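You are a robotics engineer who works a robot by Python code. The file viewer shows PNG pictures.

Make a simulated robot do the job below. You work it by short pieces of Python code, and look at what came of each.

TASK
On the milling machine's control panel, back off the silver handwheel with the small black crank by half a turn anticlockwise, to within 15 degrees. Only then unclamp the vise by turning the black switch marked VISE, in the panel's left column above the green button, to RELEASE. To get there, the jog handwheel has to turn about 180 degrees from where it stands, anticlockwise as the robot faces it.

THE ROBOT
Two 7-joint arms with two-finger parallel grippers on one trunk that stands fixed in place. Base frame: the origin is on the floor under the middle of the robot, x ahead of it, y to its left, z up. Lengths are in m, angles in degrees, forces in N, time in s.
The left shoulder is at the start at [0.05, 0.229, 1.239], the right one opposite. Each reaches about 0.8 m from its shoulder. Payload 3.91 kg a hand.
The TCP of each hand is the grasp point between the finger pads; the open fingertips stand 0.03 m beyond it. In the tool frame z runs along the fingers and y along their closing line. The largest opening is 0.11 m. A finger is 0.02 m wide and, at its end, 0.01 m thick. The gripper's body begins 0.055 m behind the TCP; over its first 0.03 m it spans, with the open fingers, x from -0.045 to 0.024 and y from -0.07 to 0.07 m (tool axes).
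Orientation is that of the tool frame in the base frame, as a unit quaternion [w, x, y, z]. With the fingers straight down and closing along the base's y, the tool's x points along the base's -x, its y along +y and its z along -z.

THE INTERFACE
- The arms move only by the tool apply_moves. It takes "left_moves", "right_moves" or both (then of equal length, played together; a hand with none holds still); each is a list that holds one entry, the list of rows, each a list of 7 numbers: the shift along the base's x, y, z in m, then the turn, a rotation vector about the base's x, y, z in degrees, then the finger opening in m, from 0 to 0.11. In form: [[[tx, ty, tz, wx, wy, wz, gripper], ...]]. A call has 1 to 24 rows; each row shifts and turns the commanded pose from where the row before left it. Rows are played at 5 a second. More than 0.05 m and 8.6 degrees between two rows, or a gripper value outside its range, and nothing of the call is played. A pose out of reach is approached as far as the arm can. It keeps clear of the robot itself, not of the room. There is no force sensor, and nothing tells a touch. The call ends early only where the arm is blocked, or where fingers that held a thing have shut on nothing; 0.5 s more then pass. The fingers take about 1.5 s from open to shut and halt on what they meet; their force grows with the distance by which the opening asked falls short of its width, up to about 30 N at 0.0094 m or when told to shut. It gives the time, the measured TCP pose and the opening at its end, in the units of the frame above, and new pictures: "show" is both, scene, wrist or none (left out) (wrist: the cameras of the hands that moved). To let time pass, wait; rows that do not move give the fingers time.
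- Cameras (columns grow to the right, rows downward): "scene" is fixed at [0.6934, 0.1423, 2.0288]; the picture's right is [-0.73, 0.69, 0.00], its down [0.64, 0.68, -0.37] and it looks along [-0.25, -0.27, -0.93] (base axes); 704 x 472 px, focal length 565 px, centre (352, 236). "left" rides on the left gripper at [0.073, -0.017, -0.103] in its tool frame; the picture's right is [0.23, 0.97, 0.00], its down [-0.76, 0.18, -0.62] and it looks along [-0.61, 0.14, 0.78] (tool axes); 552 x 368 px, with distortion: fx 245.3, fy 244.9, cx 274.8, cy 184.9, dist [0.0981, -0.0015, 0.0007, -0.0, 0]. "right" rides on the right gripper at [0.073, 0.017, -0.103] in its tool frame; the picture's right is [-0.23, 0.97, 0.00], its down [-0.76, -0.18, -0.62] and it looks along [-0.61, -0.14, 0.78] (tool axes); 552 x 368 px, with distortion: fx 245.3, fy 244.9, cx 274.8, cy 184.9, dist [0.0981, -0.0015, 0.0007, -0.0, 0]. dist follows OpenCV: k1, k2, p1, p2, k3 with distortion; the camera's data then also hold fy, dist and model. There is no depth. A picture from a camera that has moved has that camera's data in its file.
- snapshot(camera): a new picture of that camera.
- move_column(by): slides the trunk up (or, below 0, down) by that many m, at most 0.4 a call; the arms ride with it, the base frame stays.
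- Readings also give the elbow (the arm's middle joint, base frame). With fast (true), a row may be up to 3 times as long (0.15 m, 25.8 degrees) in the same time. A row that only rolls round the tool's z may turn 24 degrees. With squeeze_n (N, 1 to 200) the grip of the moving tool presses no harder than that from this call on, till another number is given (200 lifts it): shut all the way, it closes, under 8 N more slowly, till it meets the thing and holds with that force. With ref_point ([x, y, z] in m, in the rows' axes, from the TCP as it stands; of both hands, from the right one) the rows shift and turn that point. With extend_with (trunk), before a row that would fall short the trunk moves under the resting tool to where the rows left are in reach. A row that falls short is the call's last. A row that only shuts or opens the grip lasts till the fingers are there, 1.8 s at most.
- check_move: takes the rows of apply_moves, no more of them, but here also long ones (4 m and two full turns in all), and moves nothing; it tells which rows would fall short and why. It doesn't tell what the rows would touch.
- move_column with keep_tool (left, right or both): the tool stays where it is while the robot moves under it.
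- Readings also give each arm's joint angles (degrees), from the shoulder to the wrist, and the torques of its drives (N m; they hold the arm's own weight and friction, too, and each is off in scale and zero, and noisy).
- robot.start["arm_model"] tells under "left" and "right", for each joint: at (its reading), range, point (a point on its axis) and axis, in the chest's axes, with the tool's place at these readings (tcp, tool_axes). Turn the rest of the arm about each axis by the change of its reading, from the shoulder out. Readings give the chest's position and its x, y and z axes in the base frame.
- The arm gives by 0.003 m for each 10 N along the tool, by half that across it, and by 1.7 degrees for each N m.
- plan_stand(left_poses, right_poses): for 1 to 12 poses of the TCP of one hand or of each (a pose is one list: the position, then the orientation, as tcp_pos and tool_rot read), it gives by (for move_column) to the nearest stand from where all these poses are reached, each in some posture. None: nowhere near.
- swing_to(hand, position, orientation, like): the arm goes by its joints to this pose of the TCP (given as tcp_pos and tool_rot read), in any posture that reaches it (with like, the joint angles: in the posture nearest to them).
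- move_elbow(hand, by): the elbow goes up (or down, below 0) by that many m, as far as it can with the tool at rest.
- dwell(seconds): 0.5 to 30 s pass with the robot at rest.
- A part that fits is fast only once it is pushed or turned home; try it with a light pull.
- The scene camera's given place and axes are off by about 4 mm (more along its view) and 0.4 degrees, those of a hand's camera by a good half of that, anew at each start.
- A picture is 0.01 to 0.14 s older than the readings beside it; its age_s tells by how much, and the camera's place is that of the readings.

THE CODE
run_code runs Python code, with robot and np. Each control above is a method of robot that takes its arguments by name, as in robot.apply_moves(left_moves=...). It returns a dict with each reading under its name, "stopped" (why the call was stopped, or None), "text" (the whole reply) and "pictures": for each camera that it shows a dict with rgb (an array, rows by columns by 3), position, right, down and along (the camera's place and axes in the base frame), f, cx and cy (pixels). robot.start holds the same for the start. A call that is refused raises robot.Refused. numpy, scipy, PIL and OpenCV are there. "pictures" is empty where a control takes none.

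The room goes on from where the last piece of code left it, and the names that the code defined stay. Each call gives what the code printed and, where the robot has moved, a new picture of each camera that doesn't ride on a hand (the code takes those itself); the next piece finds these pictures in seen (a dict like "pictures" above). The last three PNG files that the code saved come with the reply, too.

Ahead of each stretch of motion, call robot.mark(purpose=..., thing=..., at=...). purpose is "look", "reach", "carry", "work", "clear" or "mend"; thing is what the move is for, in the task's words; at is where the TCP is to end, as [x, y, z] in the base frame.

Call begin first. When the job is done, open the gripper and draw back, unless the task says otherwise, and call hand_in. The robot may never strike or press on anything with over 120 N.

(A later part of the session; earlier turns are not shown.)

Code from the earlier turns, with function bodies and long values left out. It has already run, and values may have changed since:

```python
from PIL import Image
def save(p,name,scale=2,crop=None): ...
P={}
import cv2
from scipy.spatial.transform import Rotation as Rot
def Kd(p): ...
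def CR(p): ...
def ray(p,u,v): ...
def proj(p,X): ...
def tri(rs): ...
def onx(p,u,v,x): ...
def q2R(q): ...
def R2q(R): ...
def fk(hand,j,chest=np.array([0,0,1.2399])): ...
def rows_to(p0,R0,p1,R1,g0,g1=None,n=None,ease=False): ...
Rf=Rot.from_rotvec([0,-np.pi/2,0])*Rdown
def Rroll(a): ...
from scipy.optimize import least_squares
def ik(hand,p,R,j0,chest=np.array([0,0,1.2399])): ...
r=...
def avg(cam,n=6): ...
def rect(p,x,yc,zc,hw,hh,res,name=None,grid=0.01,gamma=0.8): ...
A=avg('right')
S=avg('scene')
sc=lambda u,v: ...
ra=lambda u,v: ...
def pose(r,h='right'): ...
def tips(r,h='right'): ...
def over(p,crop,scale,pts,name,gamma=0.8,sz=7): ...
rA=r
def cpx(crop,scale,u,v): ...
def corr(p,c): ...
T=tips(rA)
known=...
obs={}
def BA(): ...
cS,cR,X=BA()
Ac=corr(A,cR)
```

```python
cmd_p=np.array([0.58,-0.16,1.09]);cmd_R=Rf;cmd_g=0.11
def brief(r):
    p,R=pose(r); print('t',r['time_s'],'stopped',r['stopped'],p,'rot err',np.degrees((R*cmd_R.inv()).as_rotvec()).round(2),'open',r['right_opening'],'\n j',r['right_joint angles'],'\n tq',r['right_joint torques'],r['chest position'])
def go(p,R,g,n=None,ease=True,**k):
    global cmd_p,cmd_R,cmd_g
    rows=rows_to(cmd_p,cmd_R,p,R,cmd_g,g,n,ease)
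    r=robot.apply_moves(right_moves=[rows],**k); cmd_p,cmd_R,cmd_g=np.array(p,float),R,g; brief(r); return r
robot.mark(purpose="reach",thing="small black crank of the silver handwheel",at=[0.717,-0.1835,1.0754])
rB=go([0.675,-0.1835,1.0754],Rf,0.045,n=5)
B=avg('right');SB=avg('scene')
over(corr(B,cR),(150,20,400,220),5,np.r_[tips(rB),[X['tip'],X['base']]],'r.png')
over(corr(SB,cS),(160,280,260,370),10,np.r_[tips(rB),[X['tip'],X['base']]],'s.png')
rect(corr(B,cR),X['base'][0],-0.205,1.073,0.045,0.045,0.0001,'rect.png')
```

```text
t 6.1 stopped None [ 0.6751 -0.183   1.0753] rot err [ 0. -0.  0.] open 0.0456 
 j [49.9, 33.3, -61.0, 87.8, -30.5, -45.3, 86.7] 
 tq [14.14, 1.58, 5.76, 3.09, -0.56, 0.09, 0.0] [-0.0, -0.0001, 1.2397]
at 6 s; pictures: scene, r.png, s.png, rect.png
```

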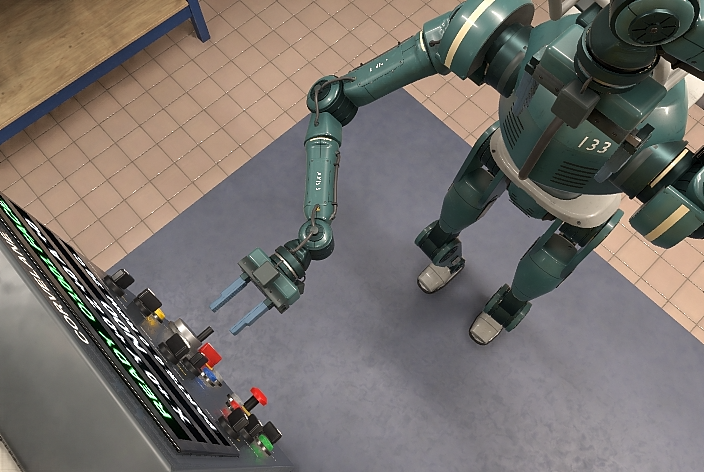

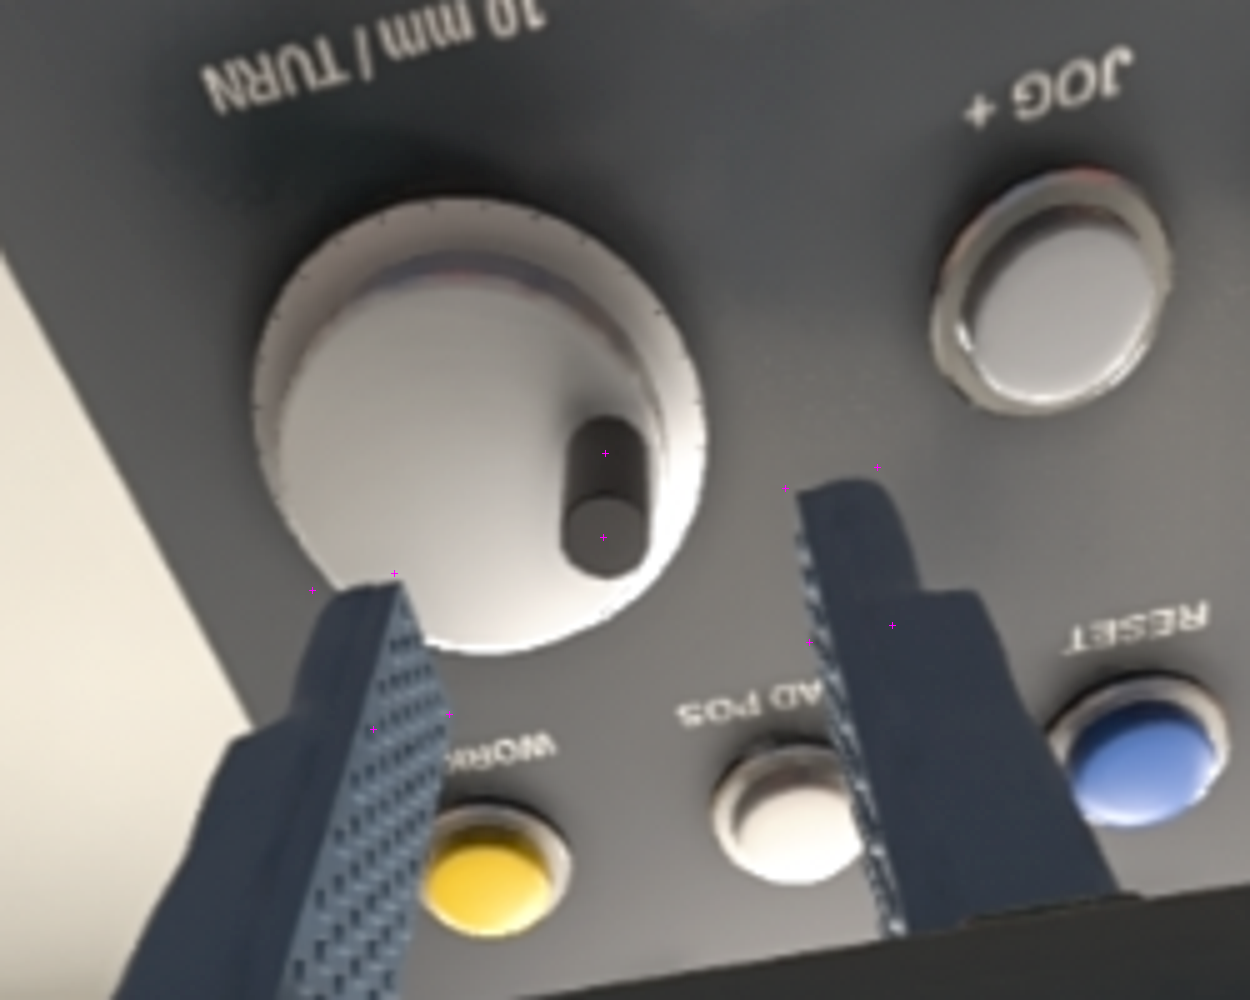

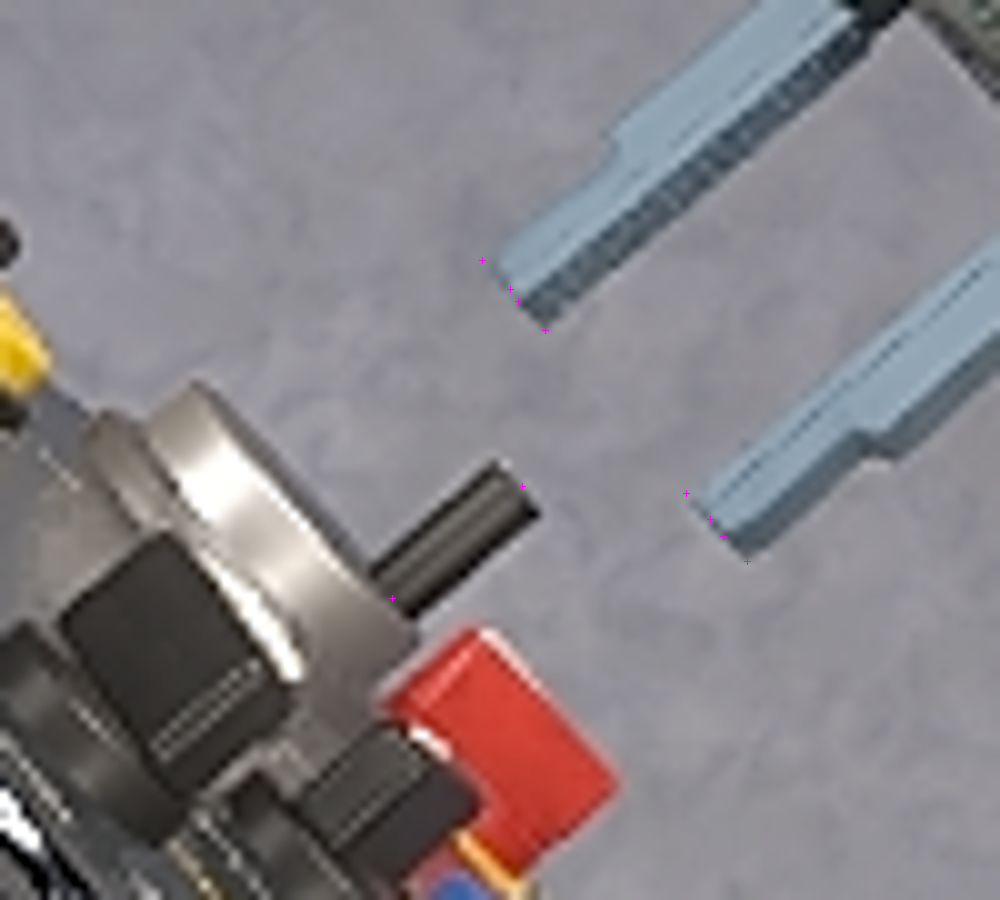

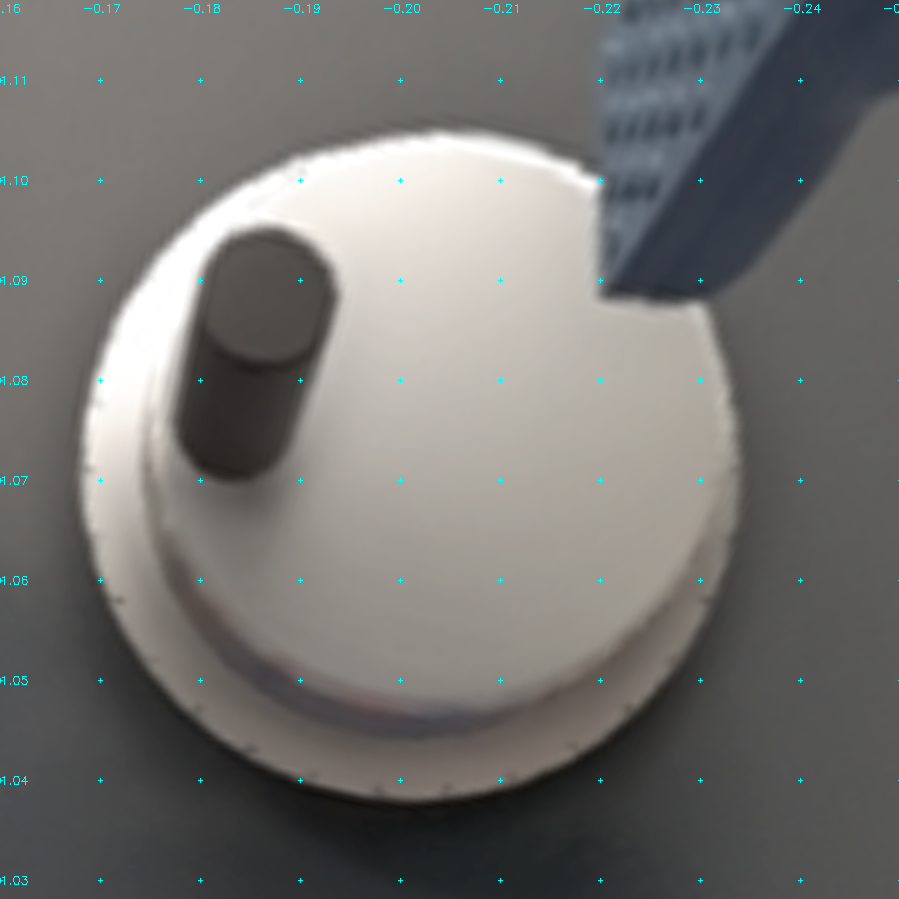

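```python
T=tips(rB); cb=lambda u,v:cpx((150,20),5,u,v)
known+=[('r',B,T[0],cb(452,716),1.),('r',B,T[1],cb(401,578),1.),('r',B,T[4],cb(815,645),1.),('r',B,T[5],cb(795,491),1.),
 ('s',SB,T[0],cpx((160,280),10,523,299),.5),('s',SB,T[1],cpx((160,280),10,546,329),.5),('s',SB,T[4],cpx((160,280),10,691,498),.5)]
obs['tip'].append(('r',B,cb(606,537),.3));obs['base'].append(('r',B,cb(607,454),.5))
obs['yellow'].append(('r',B,cb(488,888),.6));obs['blue'].append(('r',B,cb(1141,776),.6))
cS,cR,X=BA()
def circ(c,r,n=24): 
    a=np.linspace(0,2*np.pi,n,endpoint=False); return np.array(c)+r*np.c_[0*a,np.cos(a),np.sin(a)]
i1=rect(corr(A,cR),X['base'][0],-0.205,1.075,0.04,0.04,0.0001);i2=rect(corr(B,cR),X['base'][0],-0.205,1.075,0.04,0.04,0.0001)
Image.fromarray(np.hstack([i1,i2])).save('rect.png')
rows=[[0.042,0,0,0,0,0,0.04]]
c=np.array([0.717,-0.2042,1.0754]);v=np.array([0,0.0207,0])
for i in range(23):
    v2=Rot.from_rotvec([-np.pi/23,0,0]).apply(v); rows.append([*map(float,v2-v),-180/23,0,0,0.04]);v=v2
print(robot.check_move(right_moves=[rows])['text'], rows[1])
```

```text
res [-0.8 -0.6  0.3  0.  -0.5  0.5  0.2  0.3  2.2 -0.4  1.1  0.5  1.3  0.8
  1.  -0.5  0.2  0.9  0.6  0.1  0.6  0.2  0.3  0.1 -0.3 -0.7  0.1  0.3
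 -0.  -0.  -0.7 -0.7 -0.6 -0.3 -1.2 -0.4 -0.6  0.4  0.2  0.2 -0.8 -1.
 -0.7 -0.3  0.3  0.  -0.4 -1.   0.5 -0.8 -0.   0.3  0.3 -0.2 -0.   0.9
  0.  -0.8  0.2  0.3  0.3 -0.2 -0.3  0.2  0.6  0.9 -0.4  0.4 -0.1 -0.1
  0.2  0.1 -0.3  0.2]
[-0.0033 -0.0025  0.0024  0.     -0.0034  0.0038  0.0006  0.0008  0.0054
 -0.0019  0.0049  0.0021]
green [0.7652 0.0298 1.1641]
yellow [ 0.7643 -0.23    1.1637]
blue [ 0.765  -0.101   1.1645]
tip [ 0.725  -0.1836  1.0754]
base [ 0.7528 -0.1836  1.0754]
estop [ 0.7421 -0.059   0.9827]
every row is in reach [0.0, -0.00019280091704795485, -0.0028186496362923043, -7.826086956521739, 0, 0, 0.04]
at 6 s; pictures: scene, rect.png
```

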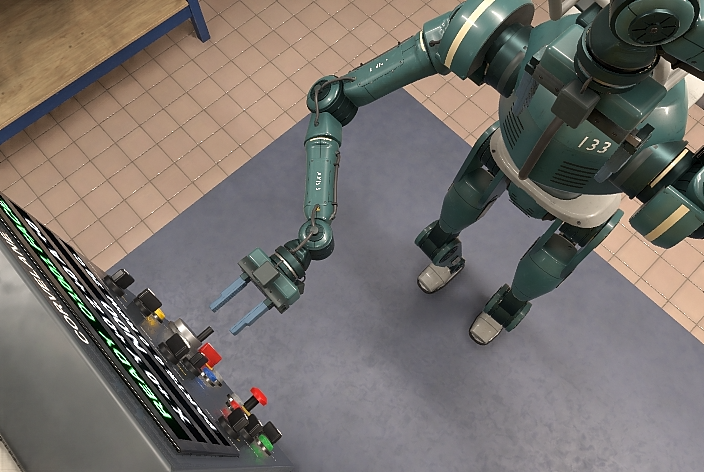

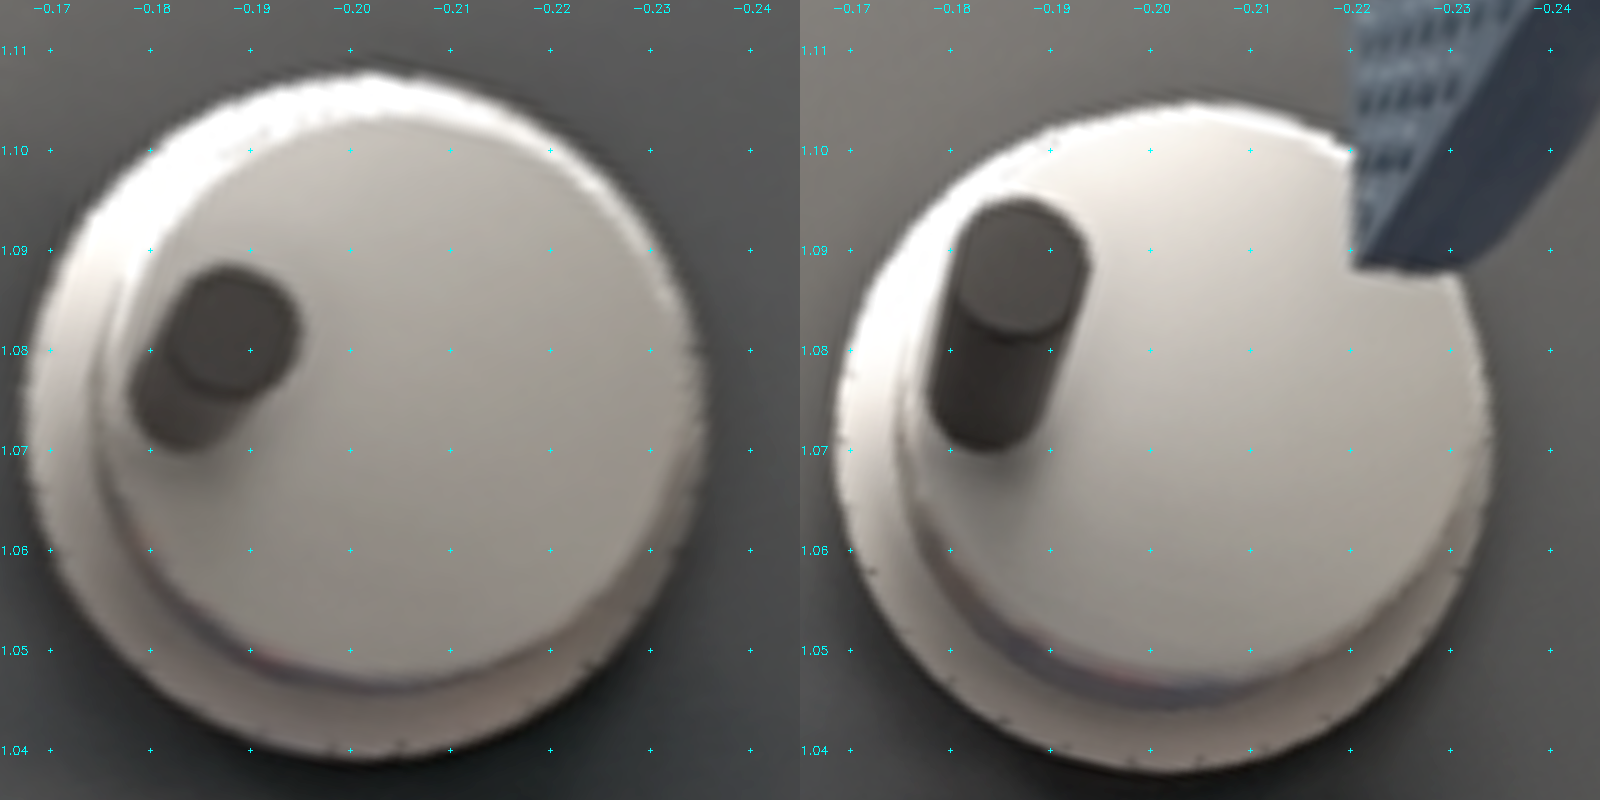

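```python
robot.mark(purpose="reach",thing="small black crank of the silver handwheel",at=[0.7175,-0.1838,1.0754])
tp=np.array([0.7175,-0.1838,1.0754])
rows=rows_to(cmd_p,cmd_R,tp,Rf,0.045,0.028,4,True)+[[0,0,0,0,0,0,0.0]]
rC=robot.apply_moves(right_moves=[rows],squeeze_n=25); cmd_p=tp;cmd_g=0.0; brief(rC)
C=avg('right');SC=avg('scene')
over(corr(C,cR),(150,40,400,240),4,np.r_[tips(rC),[X['tip'],X['base']]],'r.png')
over(corr(SC,cS),(160,280,260,370),10,np.r_[tips(rC),[X['tip'],X['base']]],'s.png')
```

```text
t 8.3 stopped None [ 0.7182 -0.1834  1.0737] rot err [-0.08 -0.16  0.08] open 0.0126 
 j [53.3, 27.8, -59.8, 75.6, -32.0, -38.6, 87.8] 
 tq [14.86, 0.58, 5.09, 3.43, -0.66, 0.18, 0.07] [-0.0002, -0.0001, 1.2397]
at 8 s; pictures: scene, r.png, s.png
```

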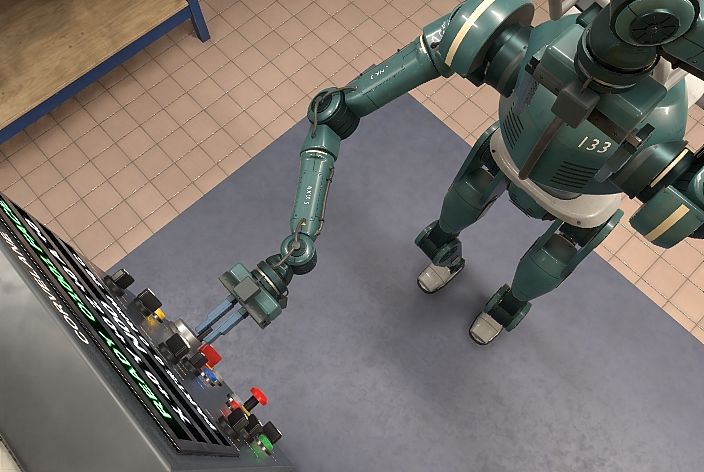

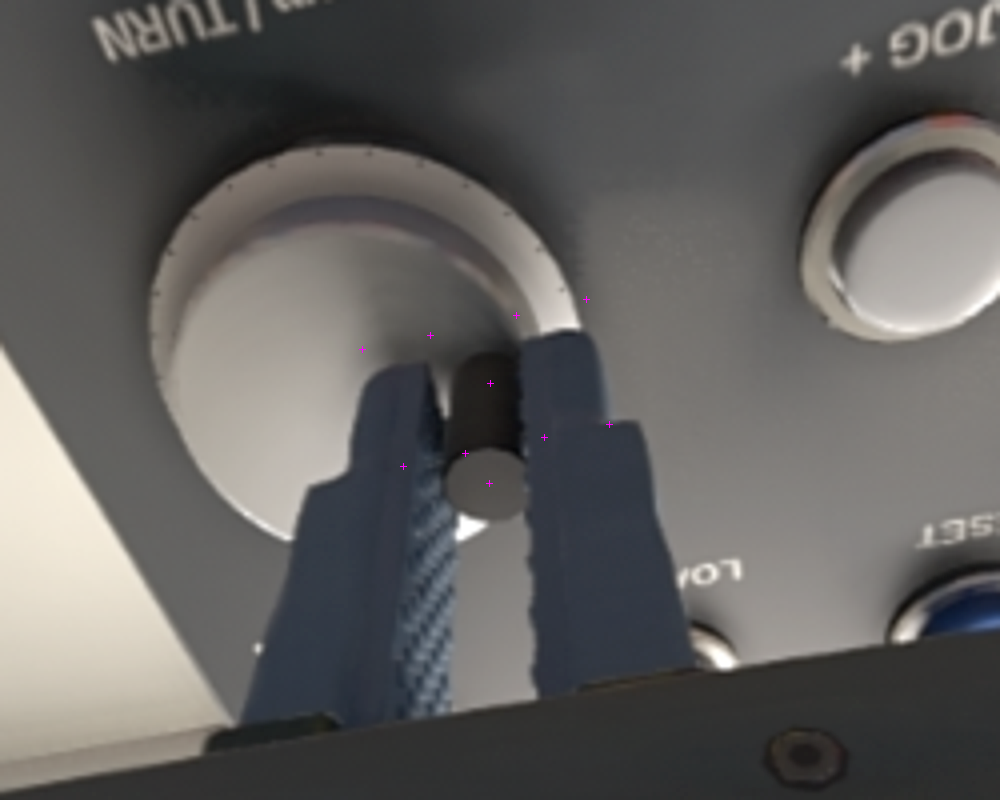

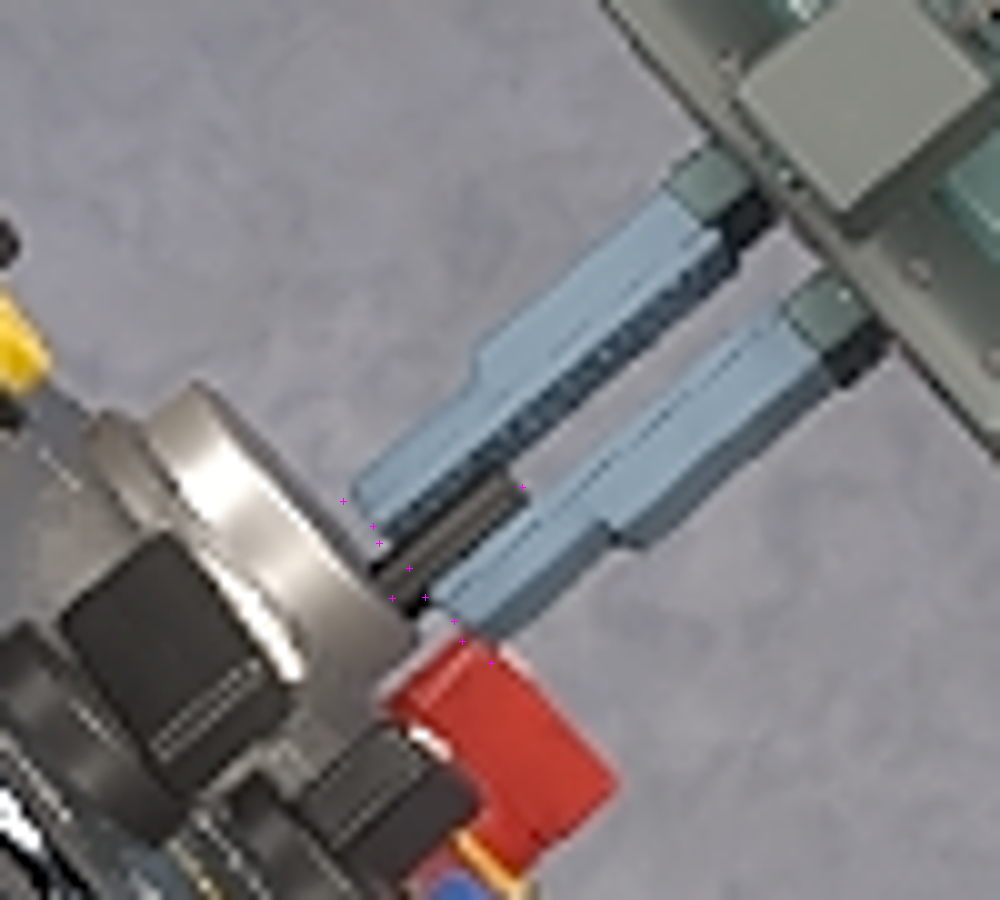

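```python
wc=np.array([0.7175,-0.2044,1.0754])
def arc(c,steps,g):
    global cmd_p,cmd_R
    rows=[];v=cmd_p-c
    for a in steps:
        Q=Rot.from_rotvec([-np.radians(a),0,0]); v2=Q.apply(v)
        rows.append([*map(float,v2-v),-float(a),0,0,g]); v=v2; cmd_R=Q*cmd_R
    cmd_p=c+v; return rows
rows=arc(wc,[3,6]+[8.1]*20+[6,3],0.0)
robot.mark(purpose="work",thing="silver handwheel, half a turn anticlockwise by its crank",at=[float(x) for x in cmd_p])
rD=robot.apply_moves(right_moves=[rows]); brief(rD); print(cmd_p)
D=avg('right');SD=avg('scene')
save(D,'r.png',2)
over(corr(SD,cS),(0,190,300,472),4,None,'s.png')
rect(corr(D,cR),X['base'][0],-0.205,1.075,0.05,0.05,0.0001,'rect.png');
```

```text
t 13.5 stopped None [ 0.7173 -0.2253  1.0753] rot err [-0.49  0.   -0.  ] open 0.0126 
 j [89.7, 32.6, -121.8, 76.3, -22.0, -50.1, -48.3] 
 tq [17.82, -2.24, 6.61, -0.66, -1.02, -0.4, 0.03] [-0.0001, -0.0005, 1.2402]
[ 0.7175 -0.225   1.0754]
at 13 s; pictures: scene, r.png, s.png, rect.png
```

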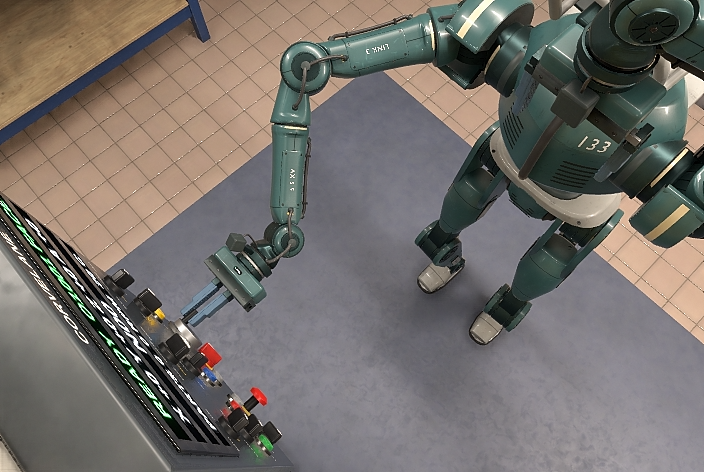

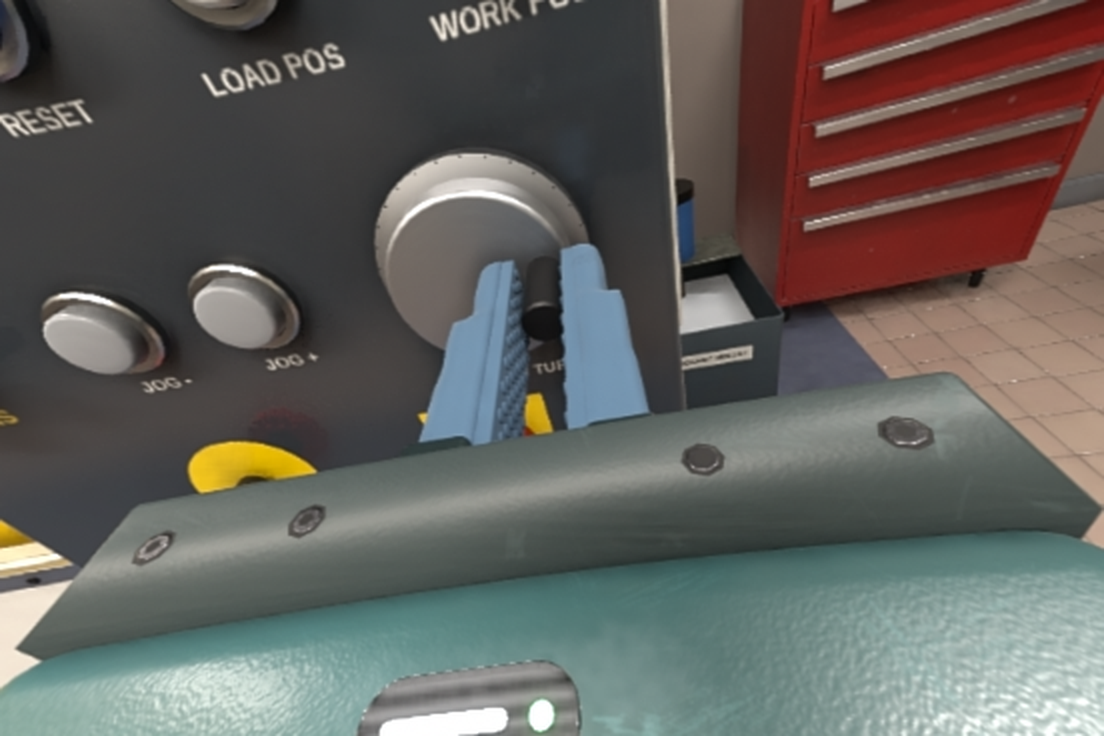

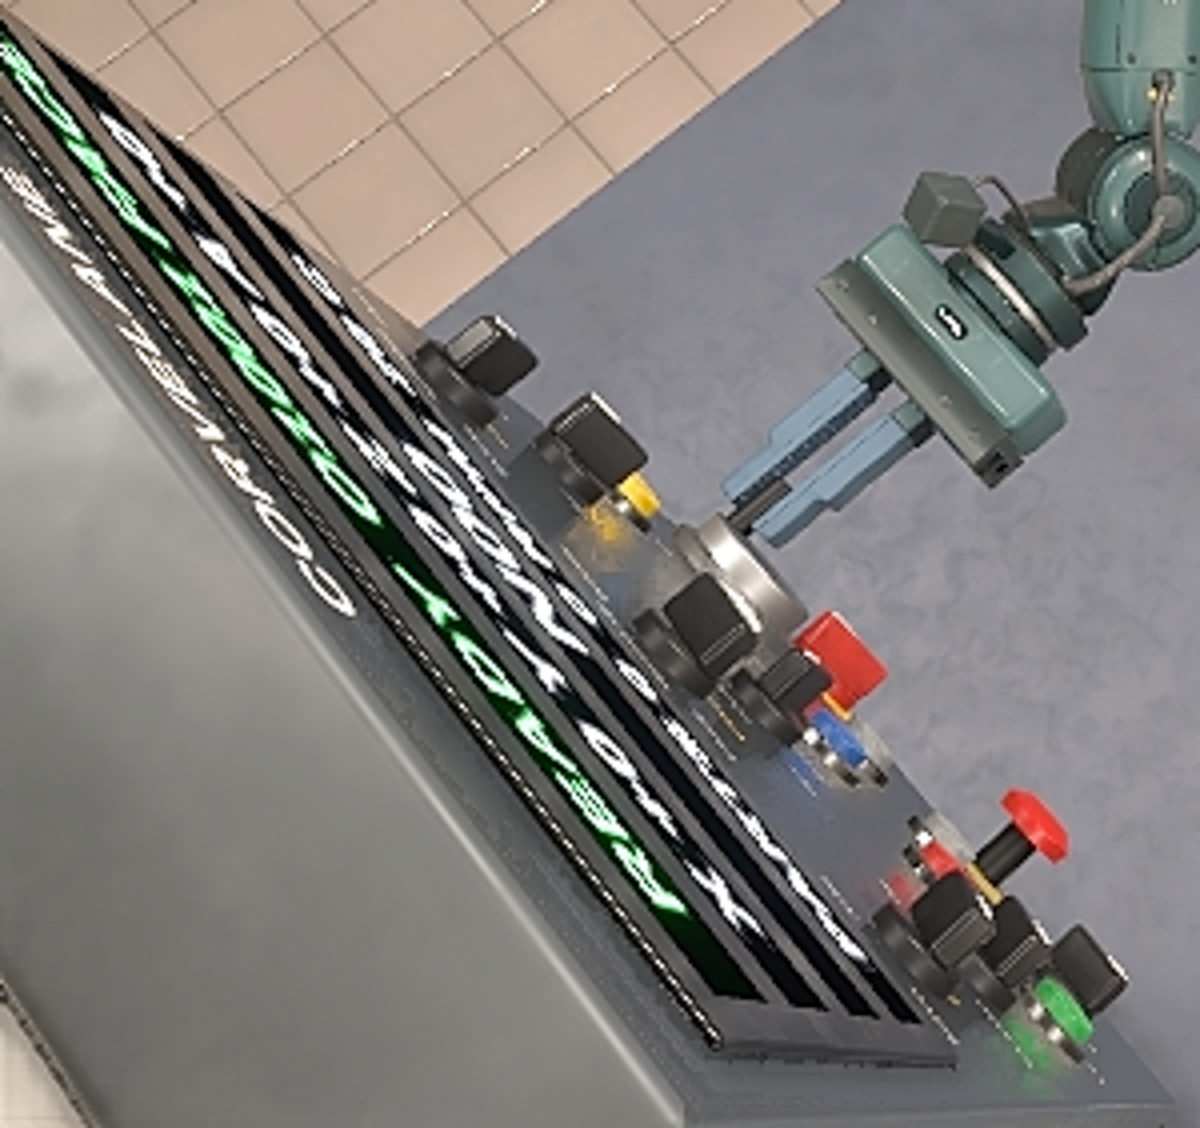

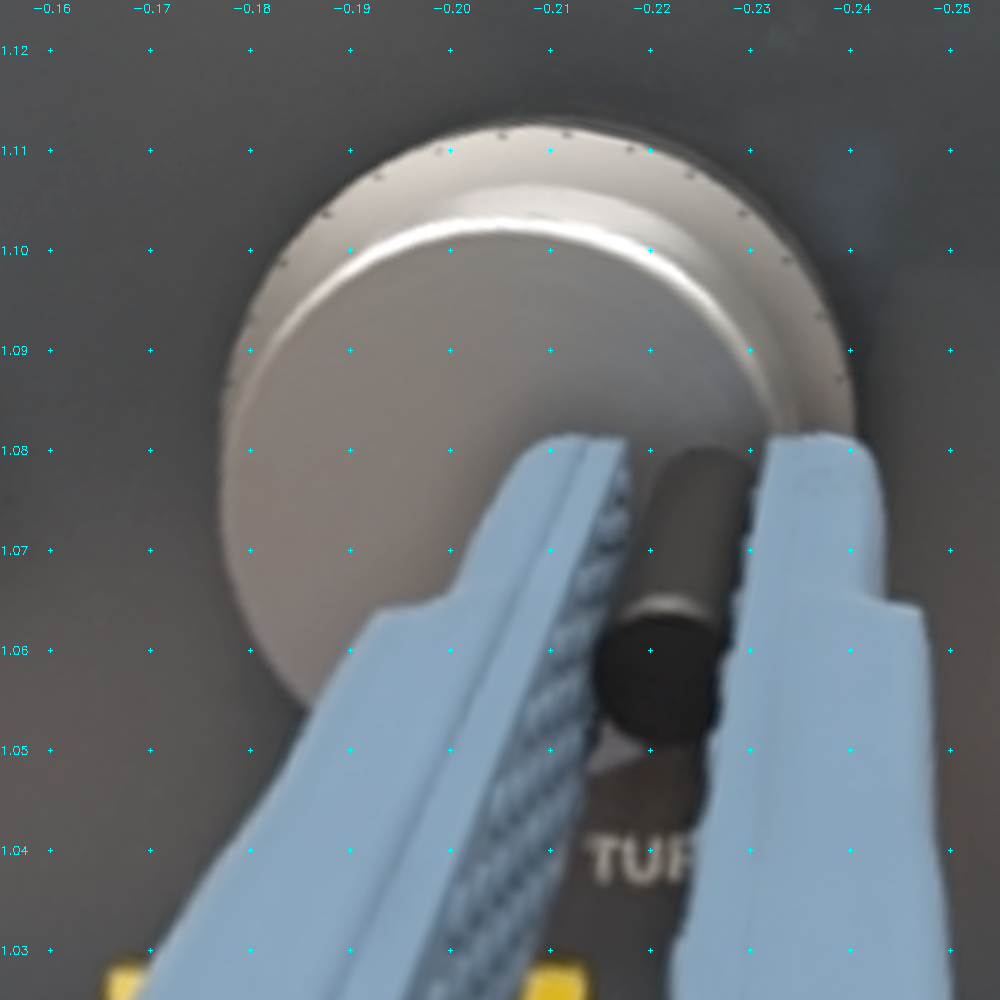

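```python
tp=np.array([0.665,cmd_p[1],cmd_p[2]])
robot.mark(purpose="clear",thing="small black crank of the silver handwheel",at=[float(x) for x in tp])
rows=[[0,0,0,0,0,0,0.04]]+rows_to(cmd_p,cmd_R,tp,cmd_R,0.04,0.045,3,True)
rE=robot.apply_moves(right_moves=[rows]); cmd_p=tp;cmd_g=0.045; brief(rE)
E=avg('right');SE=avg('scene')
rect(corr(E,cR),X['base'][0],-0.205,1.075,0.045,0.045,0.0001,'rect.png')
i1=rect(corr(A,cR),0.777,-0.1,1.26,0.16,0.05,0.00025,grid=0.02);i2=rect(corr(A,cR),0.747,-0.1,1.26,0.16,0.05,0.00025,grid=0.02)
Image.fromarray(np.vstack([i1,i2])).save('r.png')
pts=np.array([[x,y,1.26] for y in (0.016,-0.101,-0.218) for x in (0.777,0.767,0.757,0.747,0.737)])
over(corr(SE,cS),(120,270,300,465),6,pts,'s.png')
```

```text
t 15.1 stopped None [ 0.6645 -0.2245  1.0765] rot err [-0.16  0.   -0.  ] open 0.0436 
 j [92.0, 39.1, -123.7, 91.5, -22.0, -58.4, -51.1] 
 tq [14.18, -0.65, 5.94, -0.94, -0.69, -0.51, 0.09] [-0.0003, -0.0002, 1.2394]
at 15 s; pictures: scene, rect.png, r.png, s.png
```

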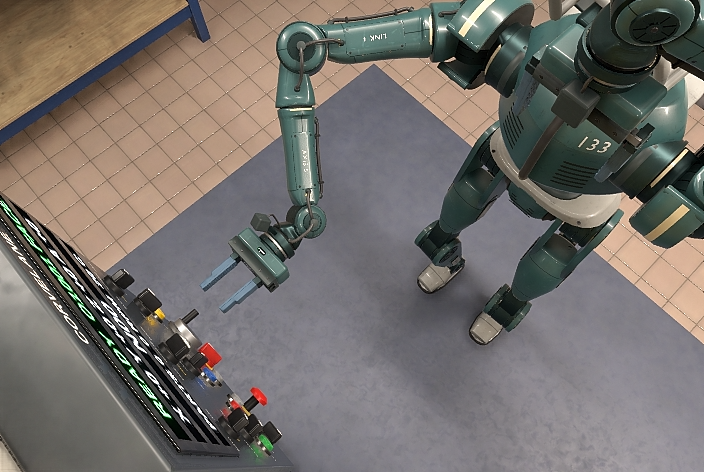

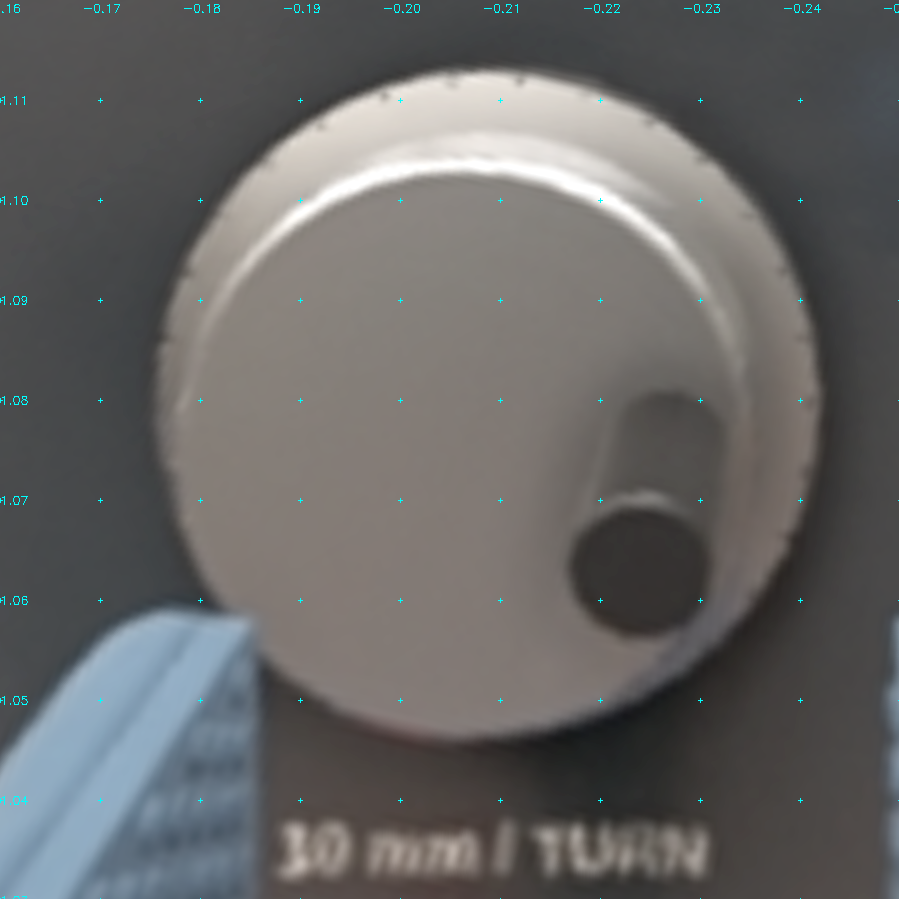

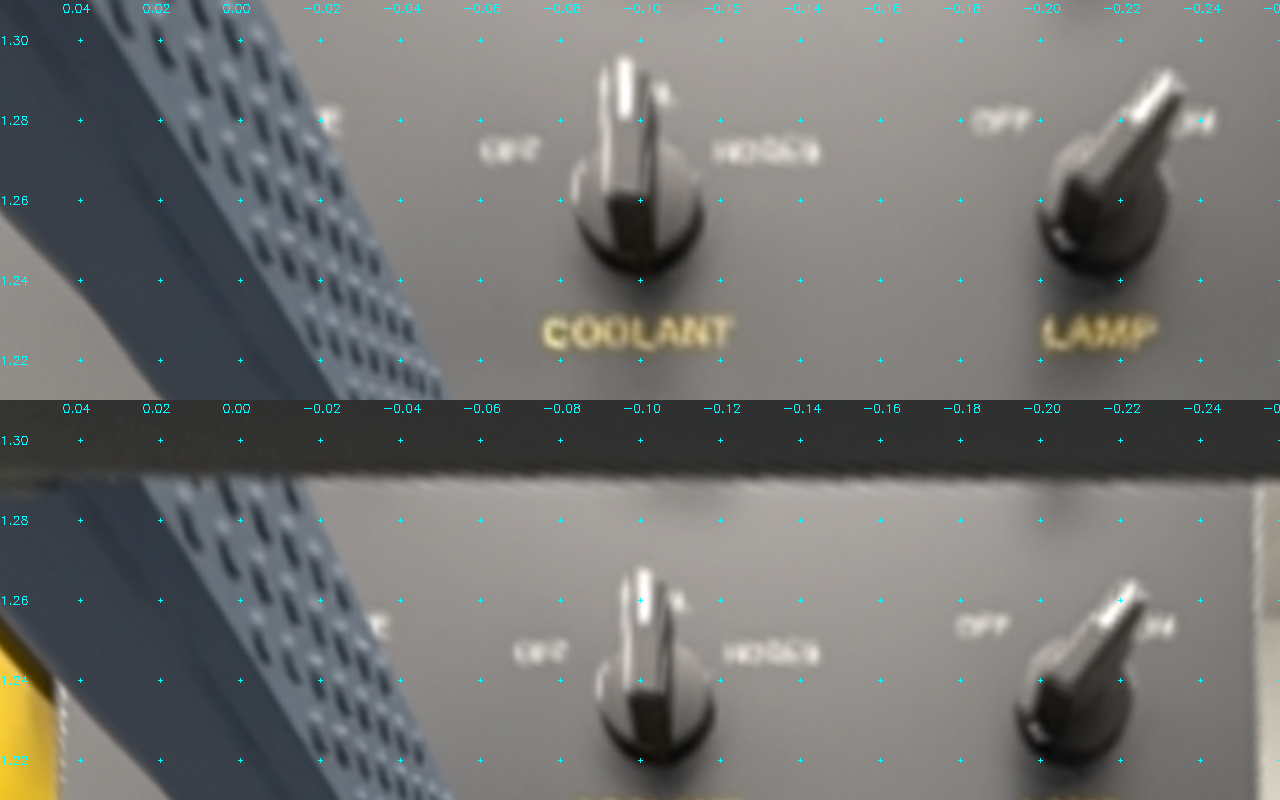

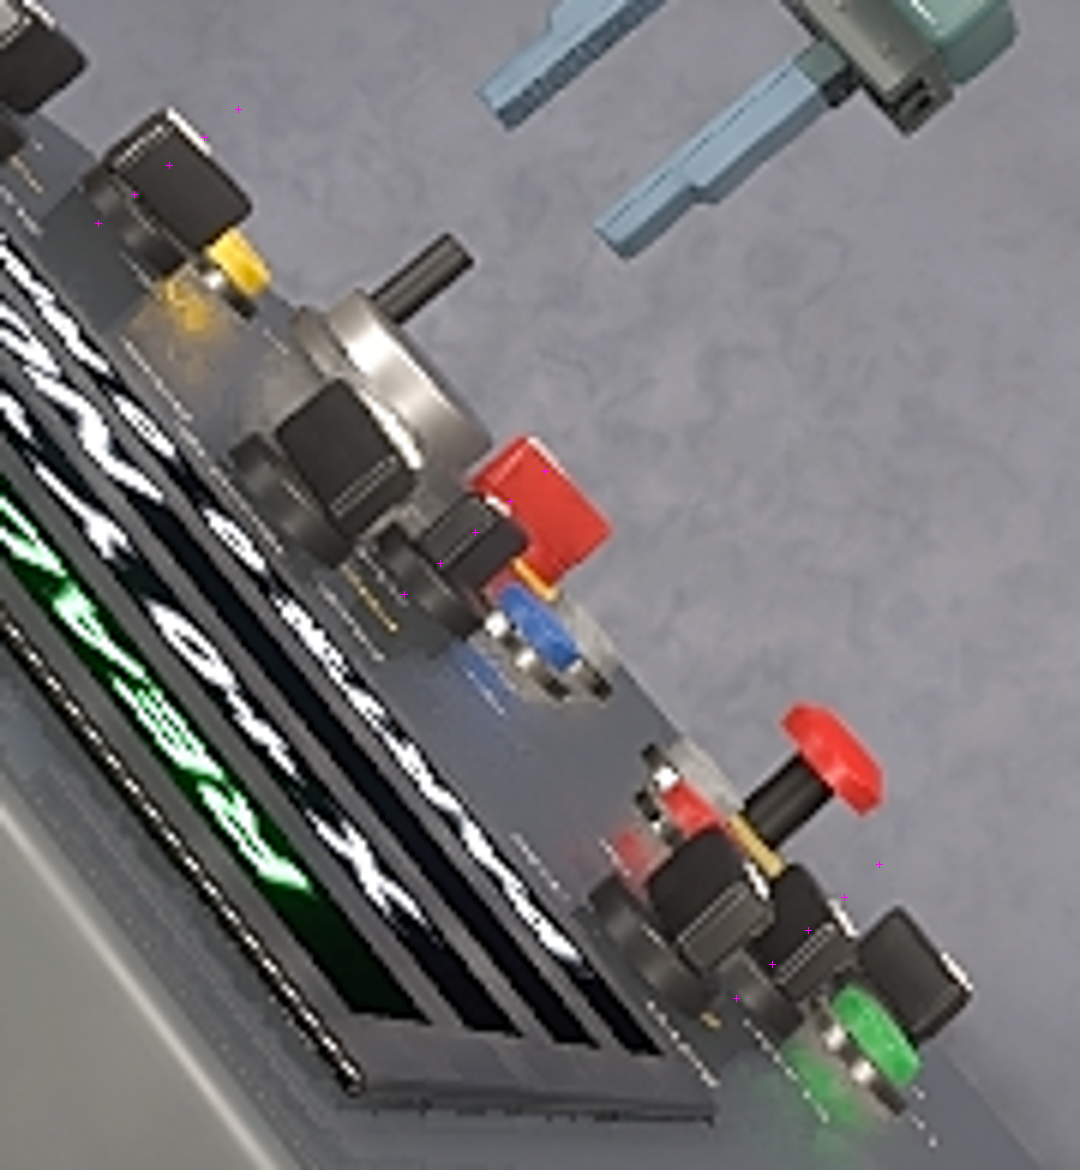

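```python
def rpx(p,c,x,yc,zc,hw,hh,res,u,v): return tuple(proj(corr(p,c),[x,yc+hw-u*res,zc+hh-v*res])[0])
xb=X['base'][0]
obs['wc']=[('r',A,rpx(A,cR,xb,-0.205,1.075,.04,.04,1e-4,393,399),.4),('r',B,rpx(B,cR,xb,-0.205,1.075,.04,.04,1e-4,393,396),.5),('r',E,rpx(E,cR,xb,-0.205,1.075,.045,.045,1e-4,458,451),.5)]
obs['tip2']=[('r',E,rpx(E,cR,xb,-0.205,1.075,.045,.045,1e-4,640,568),.4),('s',SE,cpx((120,270),6,461,246),.4)]
cS,cR,X=BA()
pv=np.array([0.65,0.014,1.258])
rows=rows_to(cmd_p,cmd_R,pv,Rroll(215),0.045,0.05,10,True)
print(np.abs(np.array(rows)).max(0))
print(robot.check_move(right_moves=[rows+[[0.04,0,0,0,0,0,.04],[0.045,0,0,0,0,0,.04]]+[[0,0,0,15,0,0,.04]]*6])['text'])
```

```text
res [-0.8 -0.6  0.4 -0.  -0.5  0.7  0.2  0.3  2.1 -0.4  0.9  0.3  1.8  0.7
  1.6 -0.5  0.5  1.   0.9  0.3  0.6  0.3  0.3  0.1 -0.2 -0.7  0.1  0.3
  0.4 -0.  -0.2 -0.6 -0.2 -0.2 -0.8 -0.2 -0.6  0.6  0.2  0.3 -0.7 -0.9
 -0.8 -0.3  0.4  0.  -0.4 -1.1  0.7 -0.8 -0.1  0.3  0.3 -0.2  0.1  0.8
 -0.1 -0.8  0.2  0.2  0.7 -0.1 -0.6  0.1  0.6  0.9 -0.2  0.4 -0.3 -0.1
  0.2  0.1 -0.2  0.2 -0.2  0.4 -1.  -0.6 -1.2 -0.2 -0.1  0.  -0.2 -0.1]
[-0.0033 -0.0026  0.0027 -0.0002 -0.0034  0.0049  0.0005  0.0008  0.0051
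 -0.002   0.0037  0.0012]
green [0.7653 0.0294 1.1639]
yellow [ 0.7642 -0.2303  1.1635]
blue [ 0.7649 -0.1014  1.1643]
tip [ 0.725  -0.1839  1.0752]
base [ 0.7528 -0.1839  1.0752]
estop [ 0.7423 -0.0595  0.9818]
wc [ 0.7532 -0.205   1.0751]
tip2 [ 0.7251 -0.2264  1.0753]
[0.0019 0.0296 0.0226 4.34   0.     0.     0.05  ]
every row is in reach
at 15 s; pictures: scene
```

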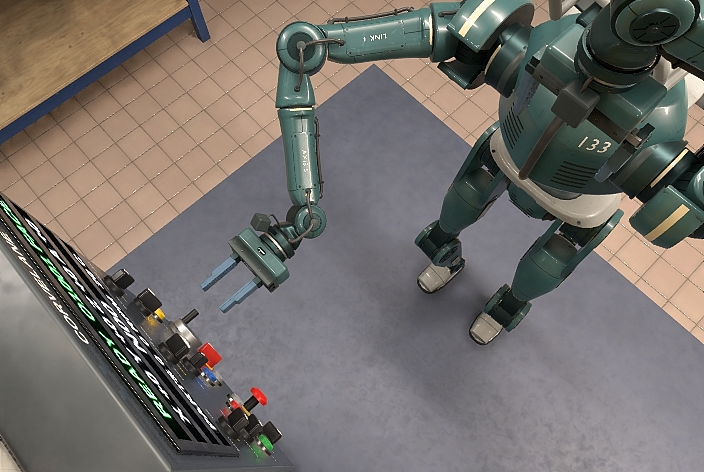

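```python
robot.mark(purpose="reach",thing="black switch marked VISE",at=[0.735,0.014,1.258])
rF=go([0.66,0.014,1.258],Rroll(215),0.055,n=10)
F=avg('right');SF=avg('scene')
save(F,'r.png',2)
rect(corr(F,cR),0.777,0.014,1.26,0.07,0.06,0.00014,'rect.png')
rect(corr(F,cR),0.748,0.014,1.26,0.04,0.04,0.0001,'rect2.png');
```

```text
t 17.7 stopped None [0.6607 0.0138 1.2591] rot err [0.03 0.1  0.05] open 0.0556 
 j [114.1, 4.6, -119.3, 82.0, 20.4, -67.3, -102.2] 
 tq [15.1, 1.85, 5.02, -2.95, -0.88, -0.24, 0.1] [0.0014, -0.0004, 1.2392]
at 18 s; pictures: scene, r.png, rect.png, rect2.png
```

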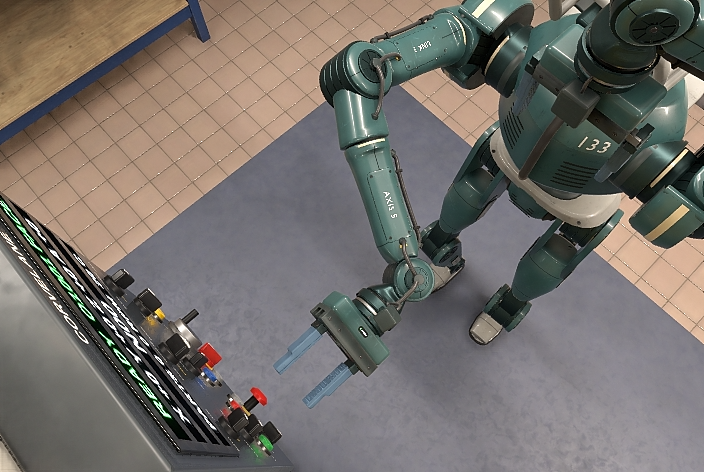

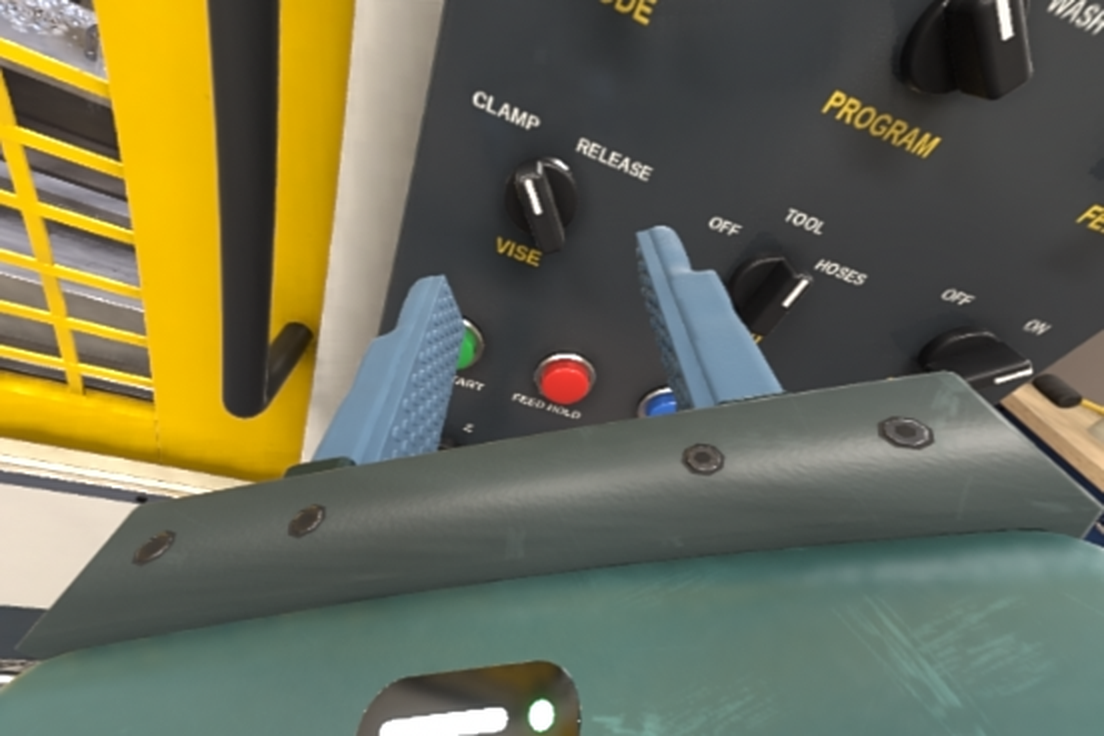

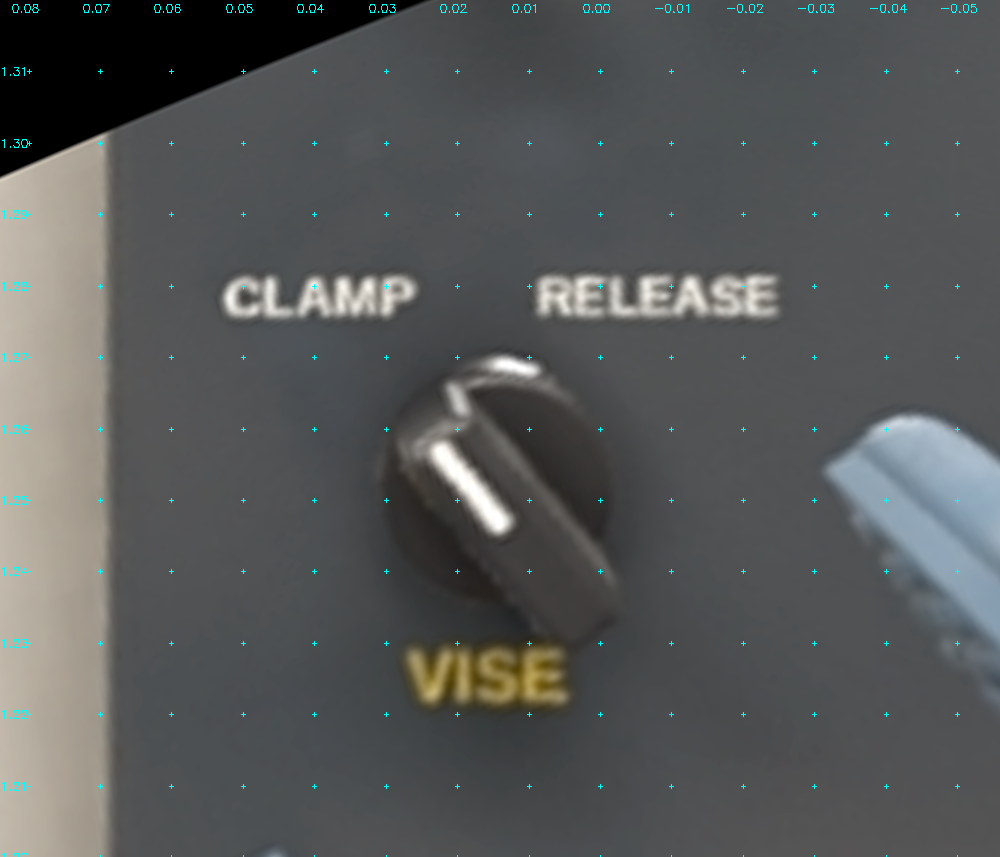

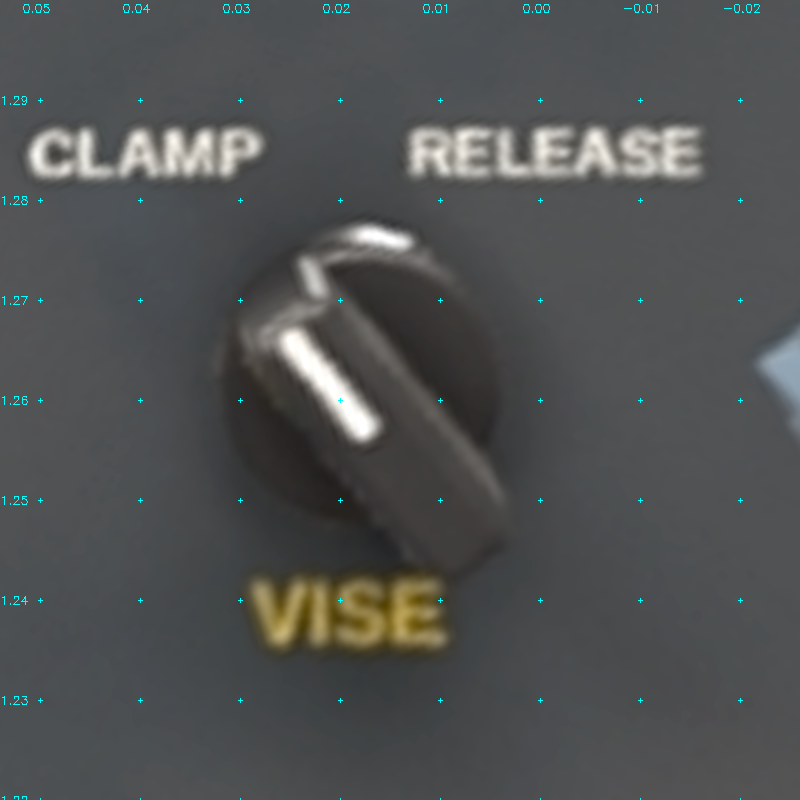

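```python
Fc=corr(F,cR);Ac=corr(A,cR);Sc=corr(SF,cS)
ims=[]
for x in (0.775,0.748):
    ims.append(np.hstack([rect(Ac,x,-0.1,1.258,0.05,0.035,0.00015),rect(Fc,x,-0.1,1.258,0.05,0.035,0.00015)]))
Image.fromarray(np.vstack(ims)).save('rect.png')
def mark(p,x,yc,zc,hw=0.02,hh=0.02,th=190):
    im=rect(p,x,yc,zc,hw,hh,1e-4,grid=0).mean(2)
    n,l,stt,cen=cv2.connectedComponentsWithStats((im>th).astype(np.uint8)); k=1+np.argmax(stt[1:,4])
    v,u=np.nonzero(l==k); Y=yc+hw-u*1e-4;Z=zc+hh-v*1e-4
    w,V=np.linalg.eigh(np.cov(Y,Z)); d=V[:,1]*np.sign(V[1,1])
    return np.array([x,Y.mean(),Z.mean()]),np.degrees(np.arctan2(d[0],d[1])),np.sqrt(12*w[1])
mA=mark(Ac,0.748,-0.101,1.262,.005,.01,215);mF=mark(Fc,0.748,-0.101,1.262,.005,.01);print(mA,mF)
print(tri([ray(Ac,*proj(Ac,mA[0])[0]),ray(Fc,*proj(Fc,mF[0])[0])]))
print('vise',mark(Fc,0.748,0.016,1.258,.015,.012))
over(Sc,(200,385,300,465),10,np.array([[x,0.0155,1.254] for x in (0.775,0.768,0.748)]+[mark(Fc,0.748,0.016,1.258,.015,.012)[0]]),'s.png')
for x in (0.70,0.73,0.76): print('door handle',onx(Fc,138,60,x),onx(Fc,134,190,x))
```

```text
(array([ 0.748 , -0.1012,  1.262 ]), np.float64(0.5417299862177486), np.float64(0.011720677774813212)) (array([ 0.748 , -0.0977,  1.2639]), np.float64(-0.1277846513499278), np.float64(0.012911684817254524))
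(array([ 0.7504, -0.1003,  1.2634]), [np.float64(0.0007754862317864775), np.float64(0.0007754862317867048)])
vise (array([0.748 , 0.0213, 1.2617]), np.float64(39.89169599402127), np.float64(0.012940856030719875))
door handle [0.7    0.0918 1.2704] [0.7    0.0906 1.1795]
door handle [0.73   0.1028 1.2587] [0.73   0.1013 1.1483]
door handle [0.76   0.1137 1.247 ] [0.76   0.1119 1.1171]
at 18 s; pictures: rect.png, s.png
```

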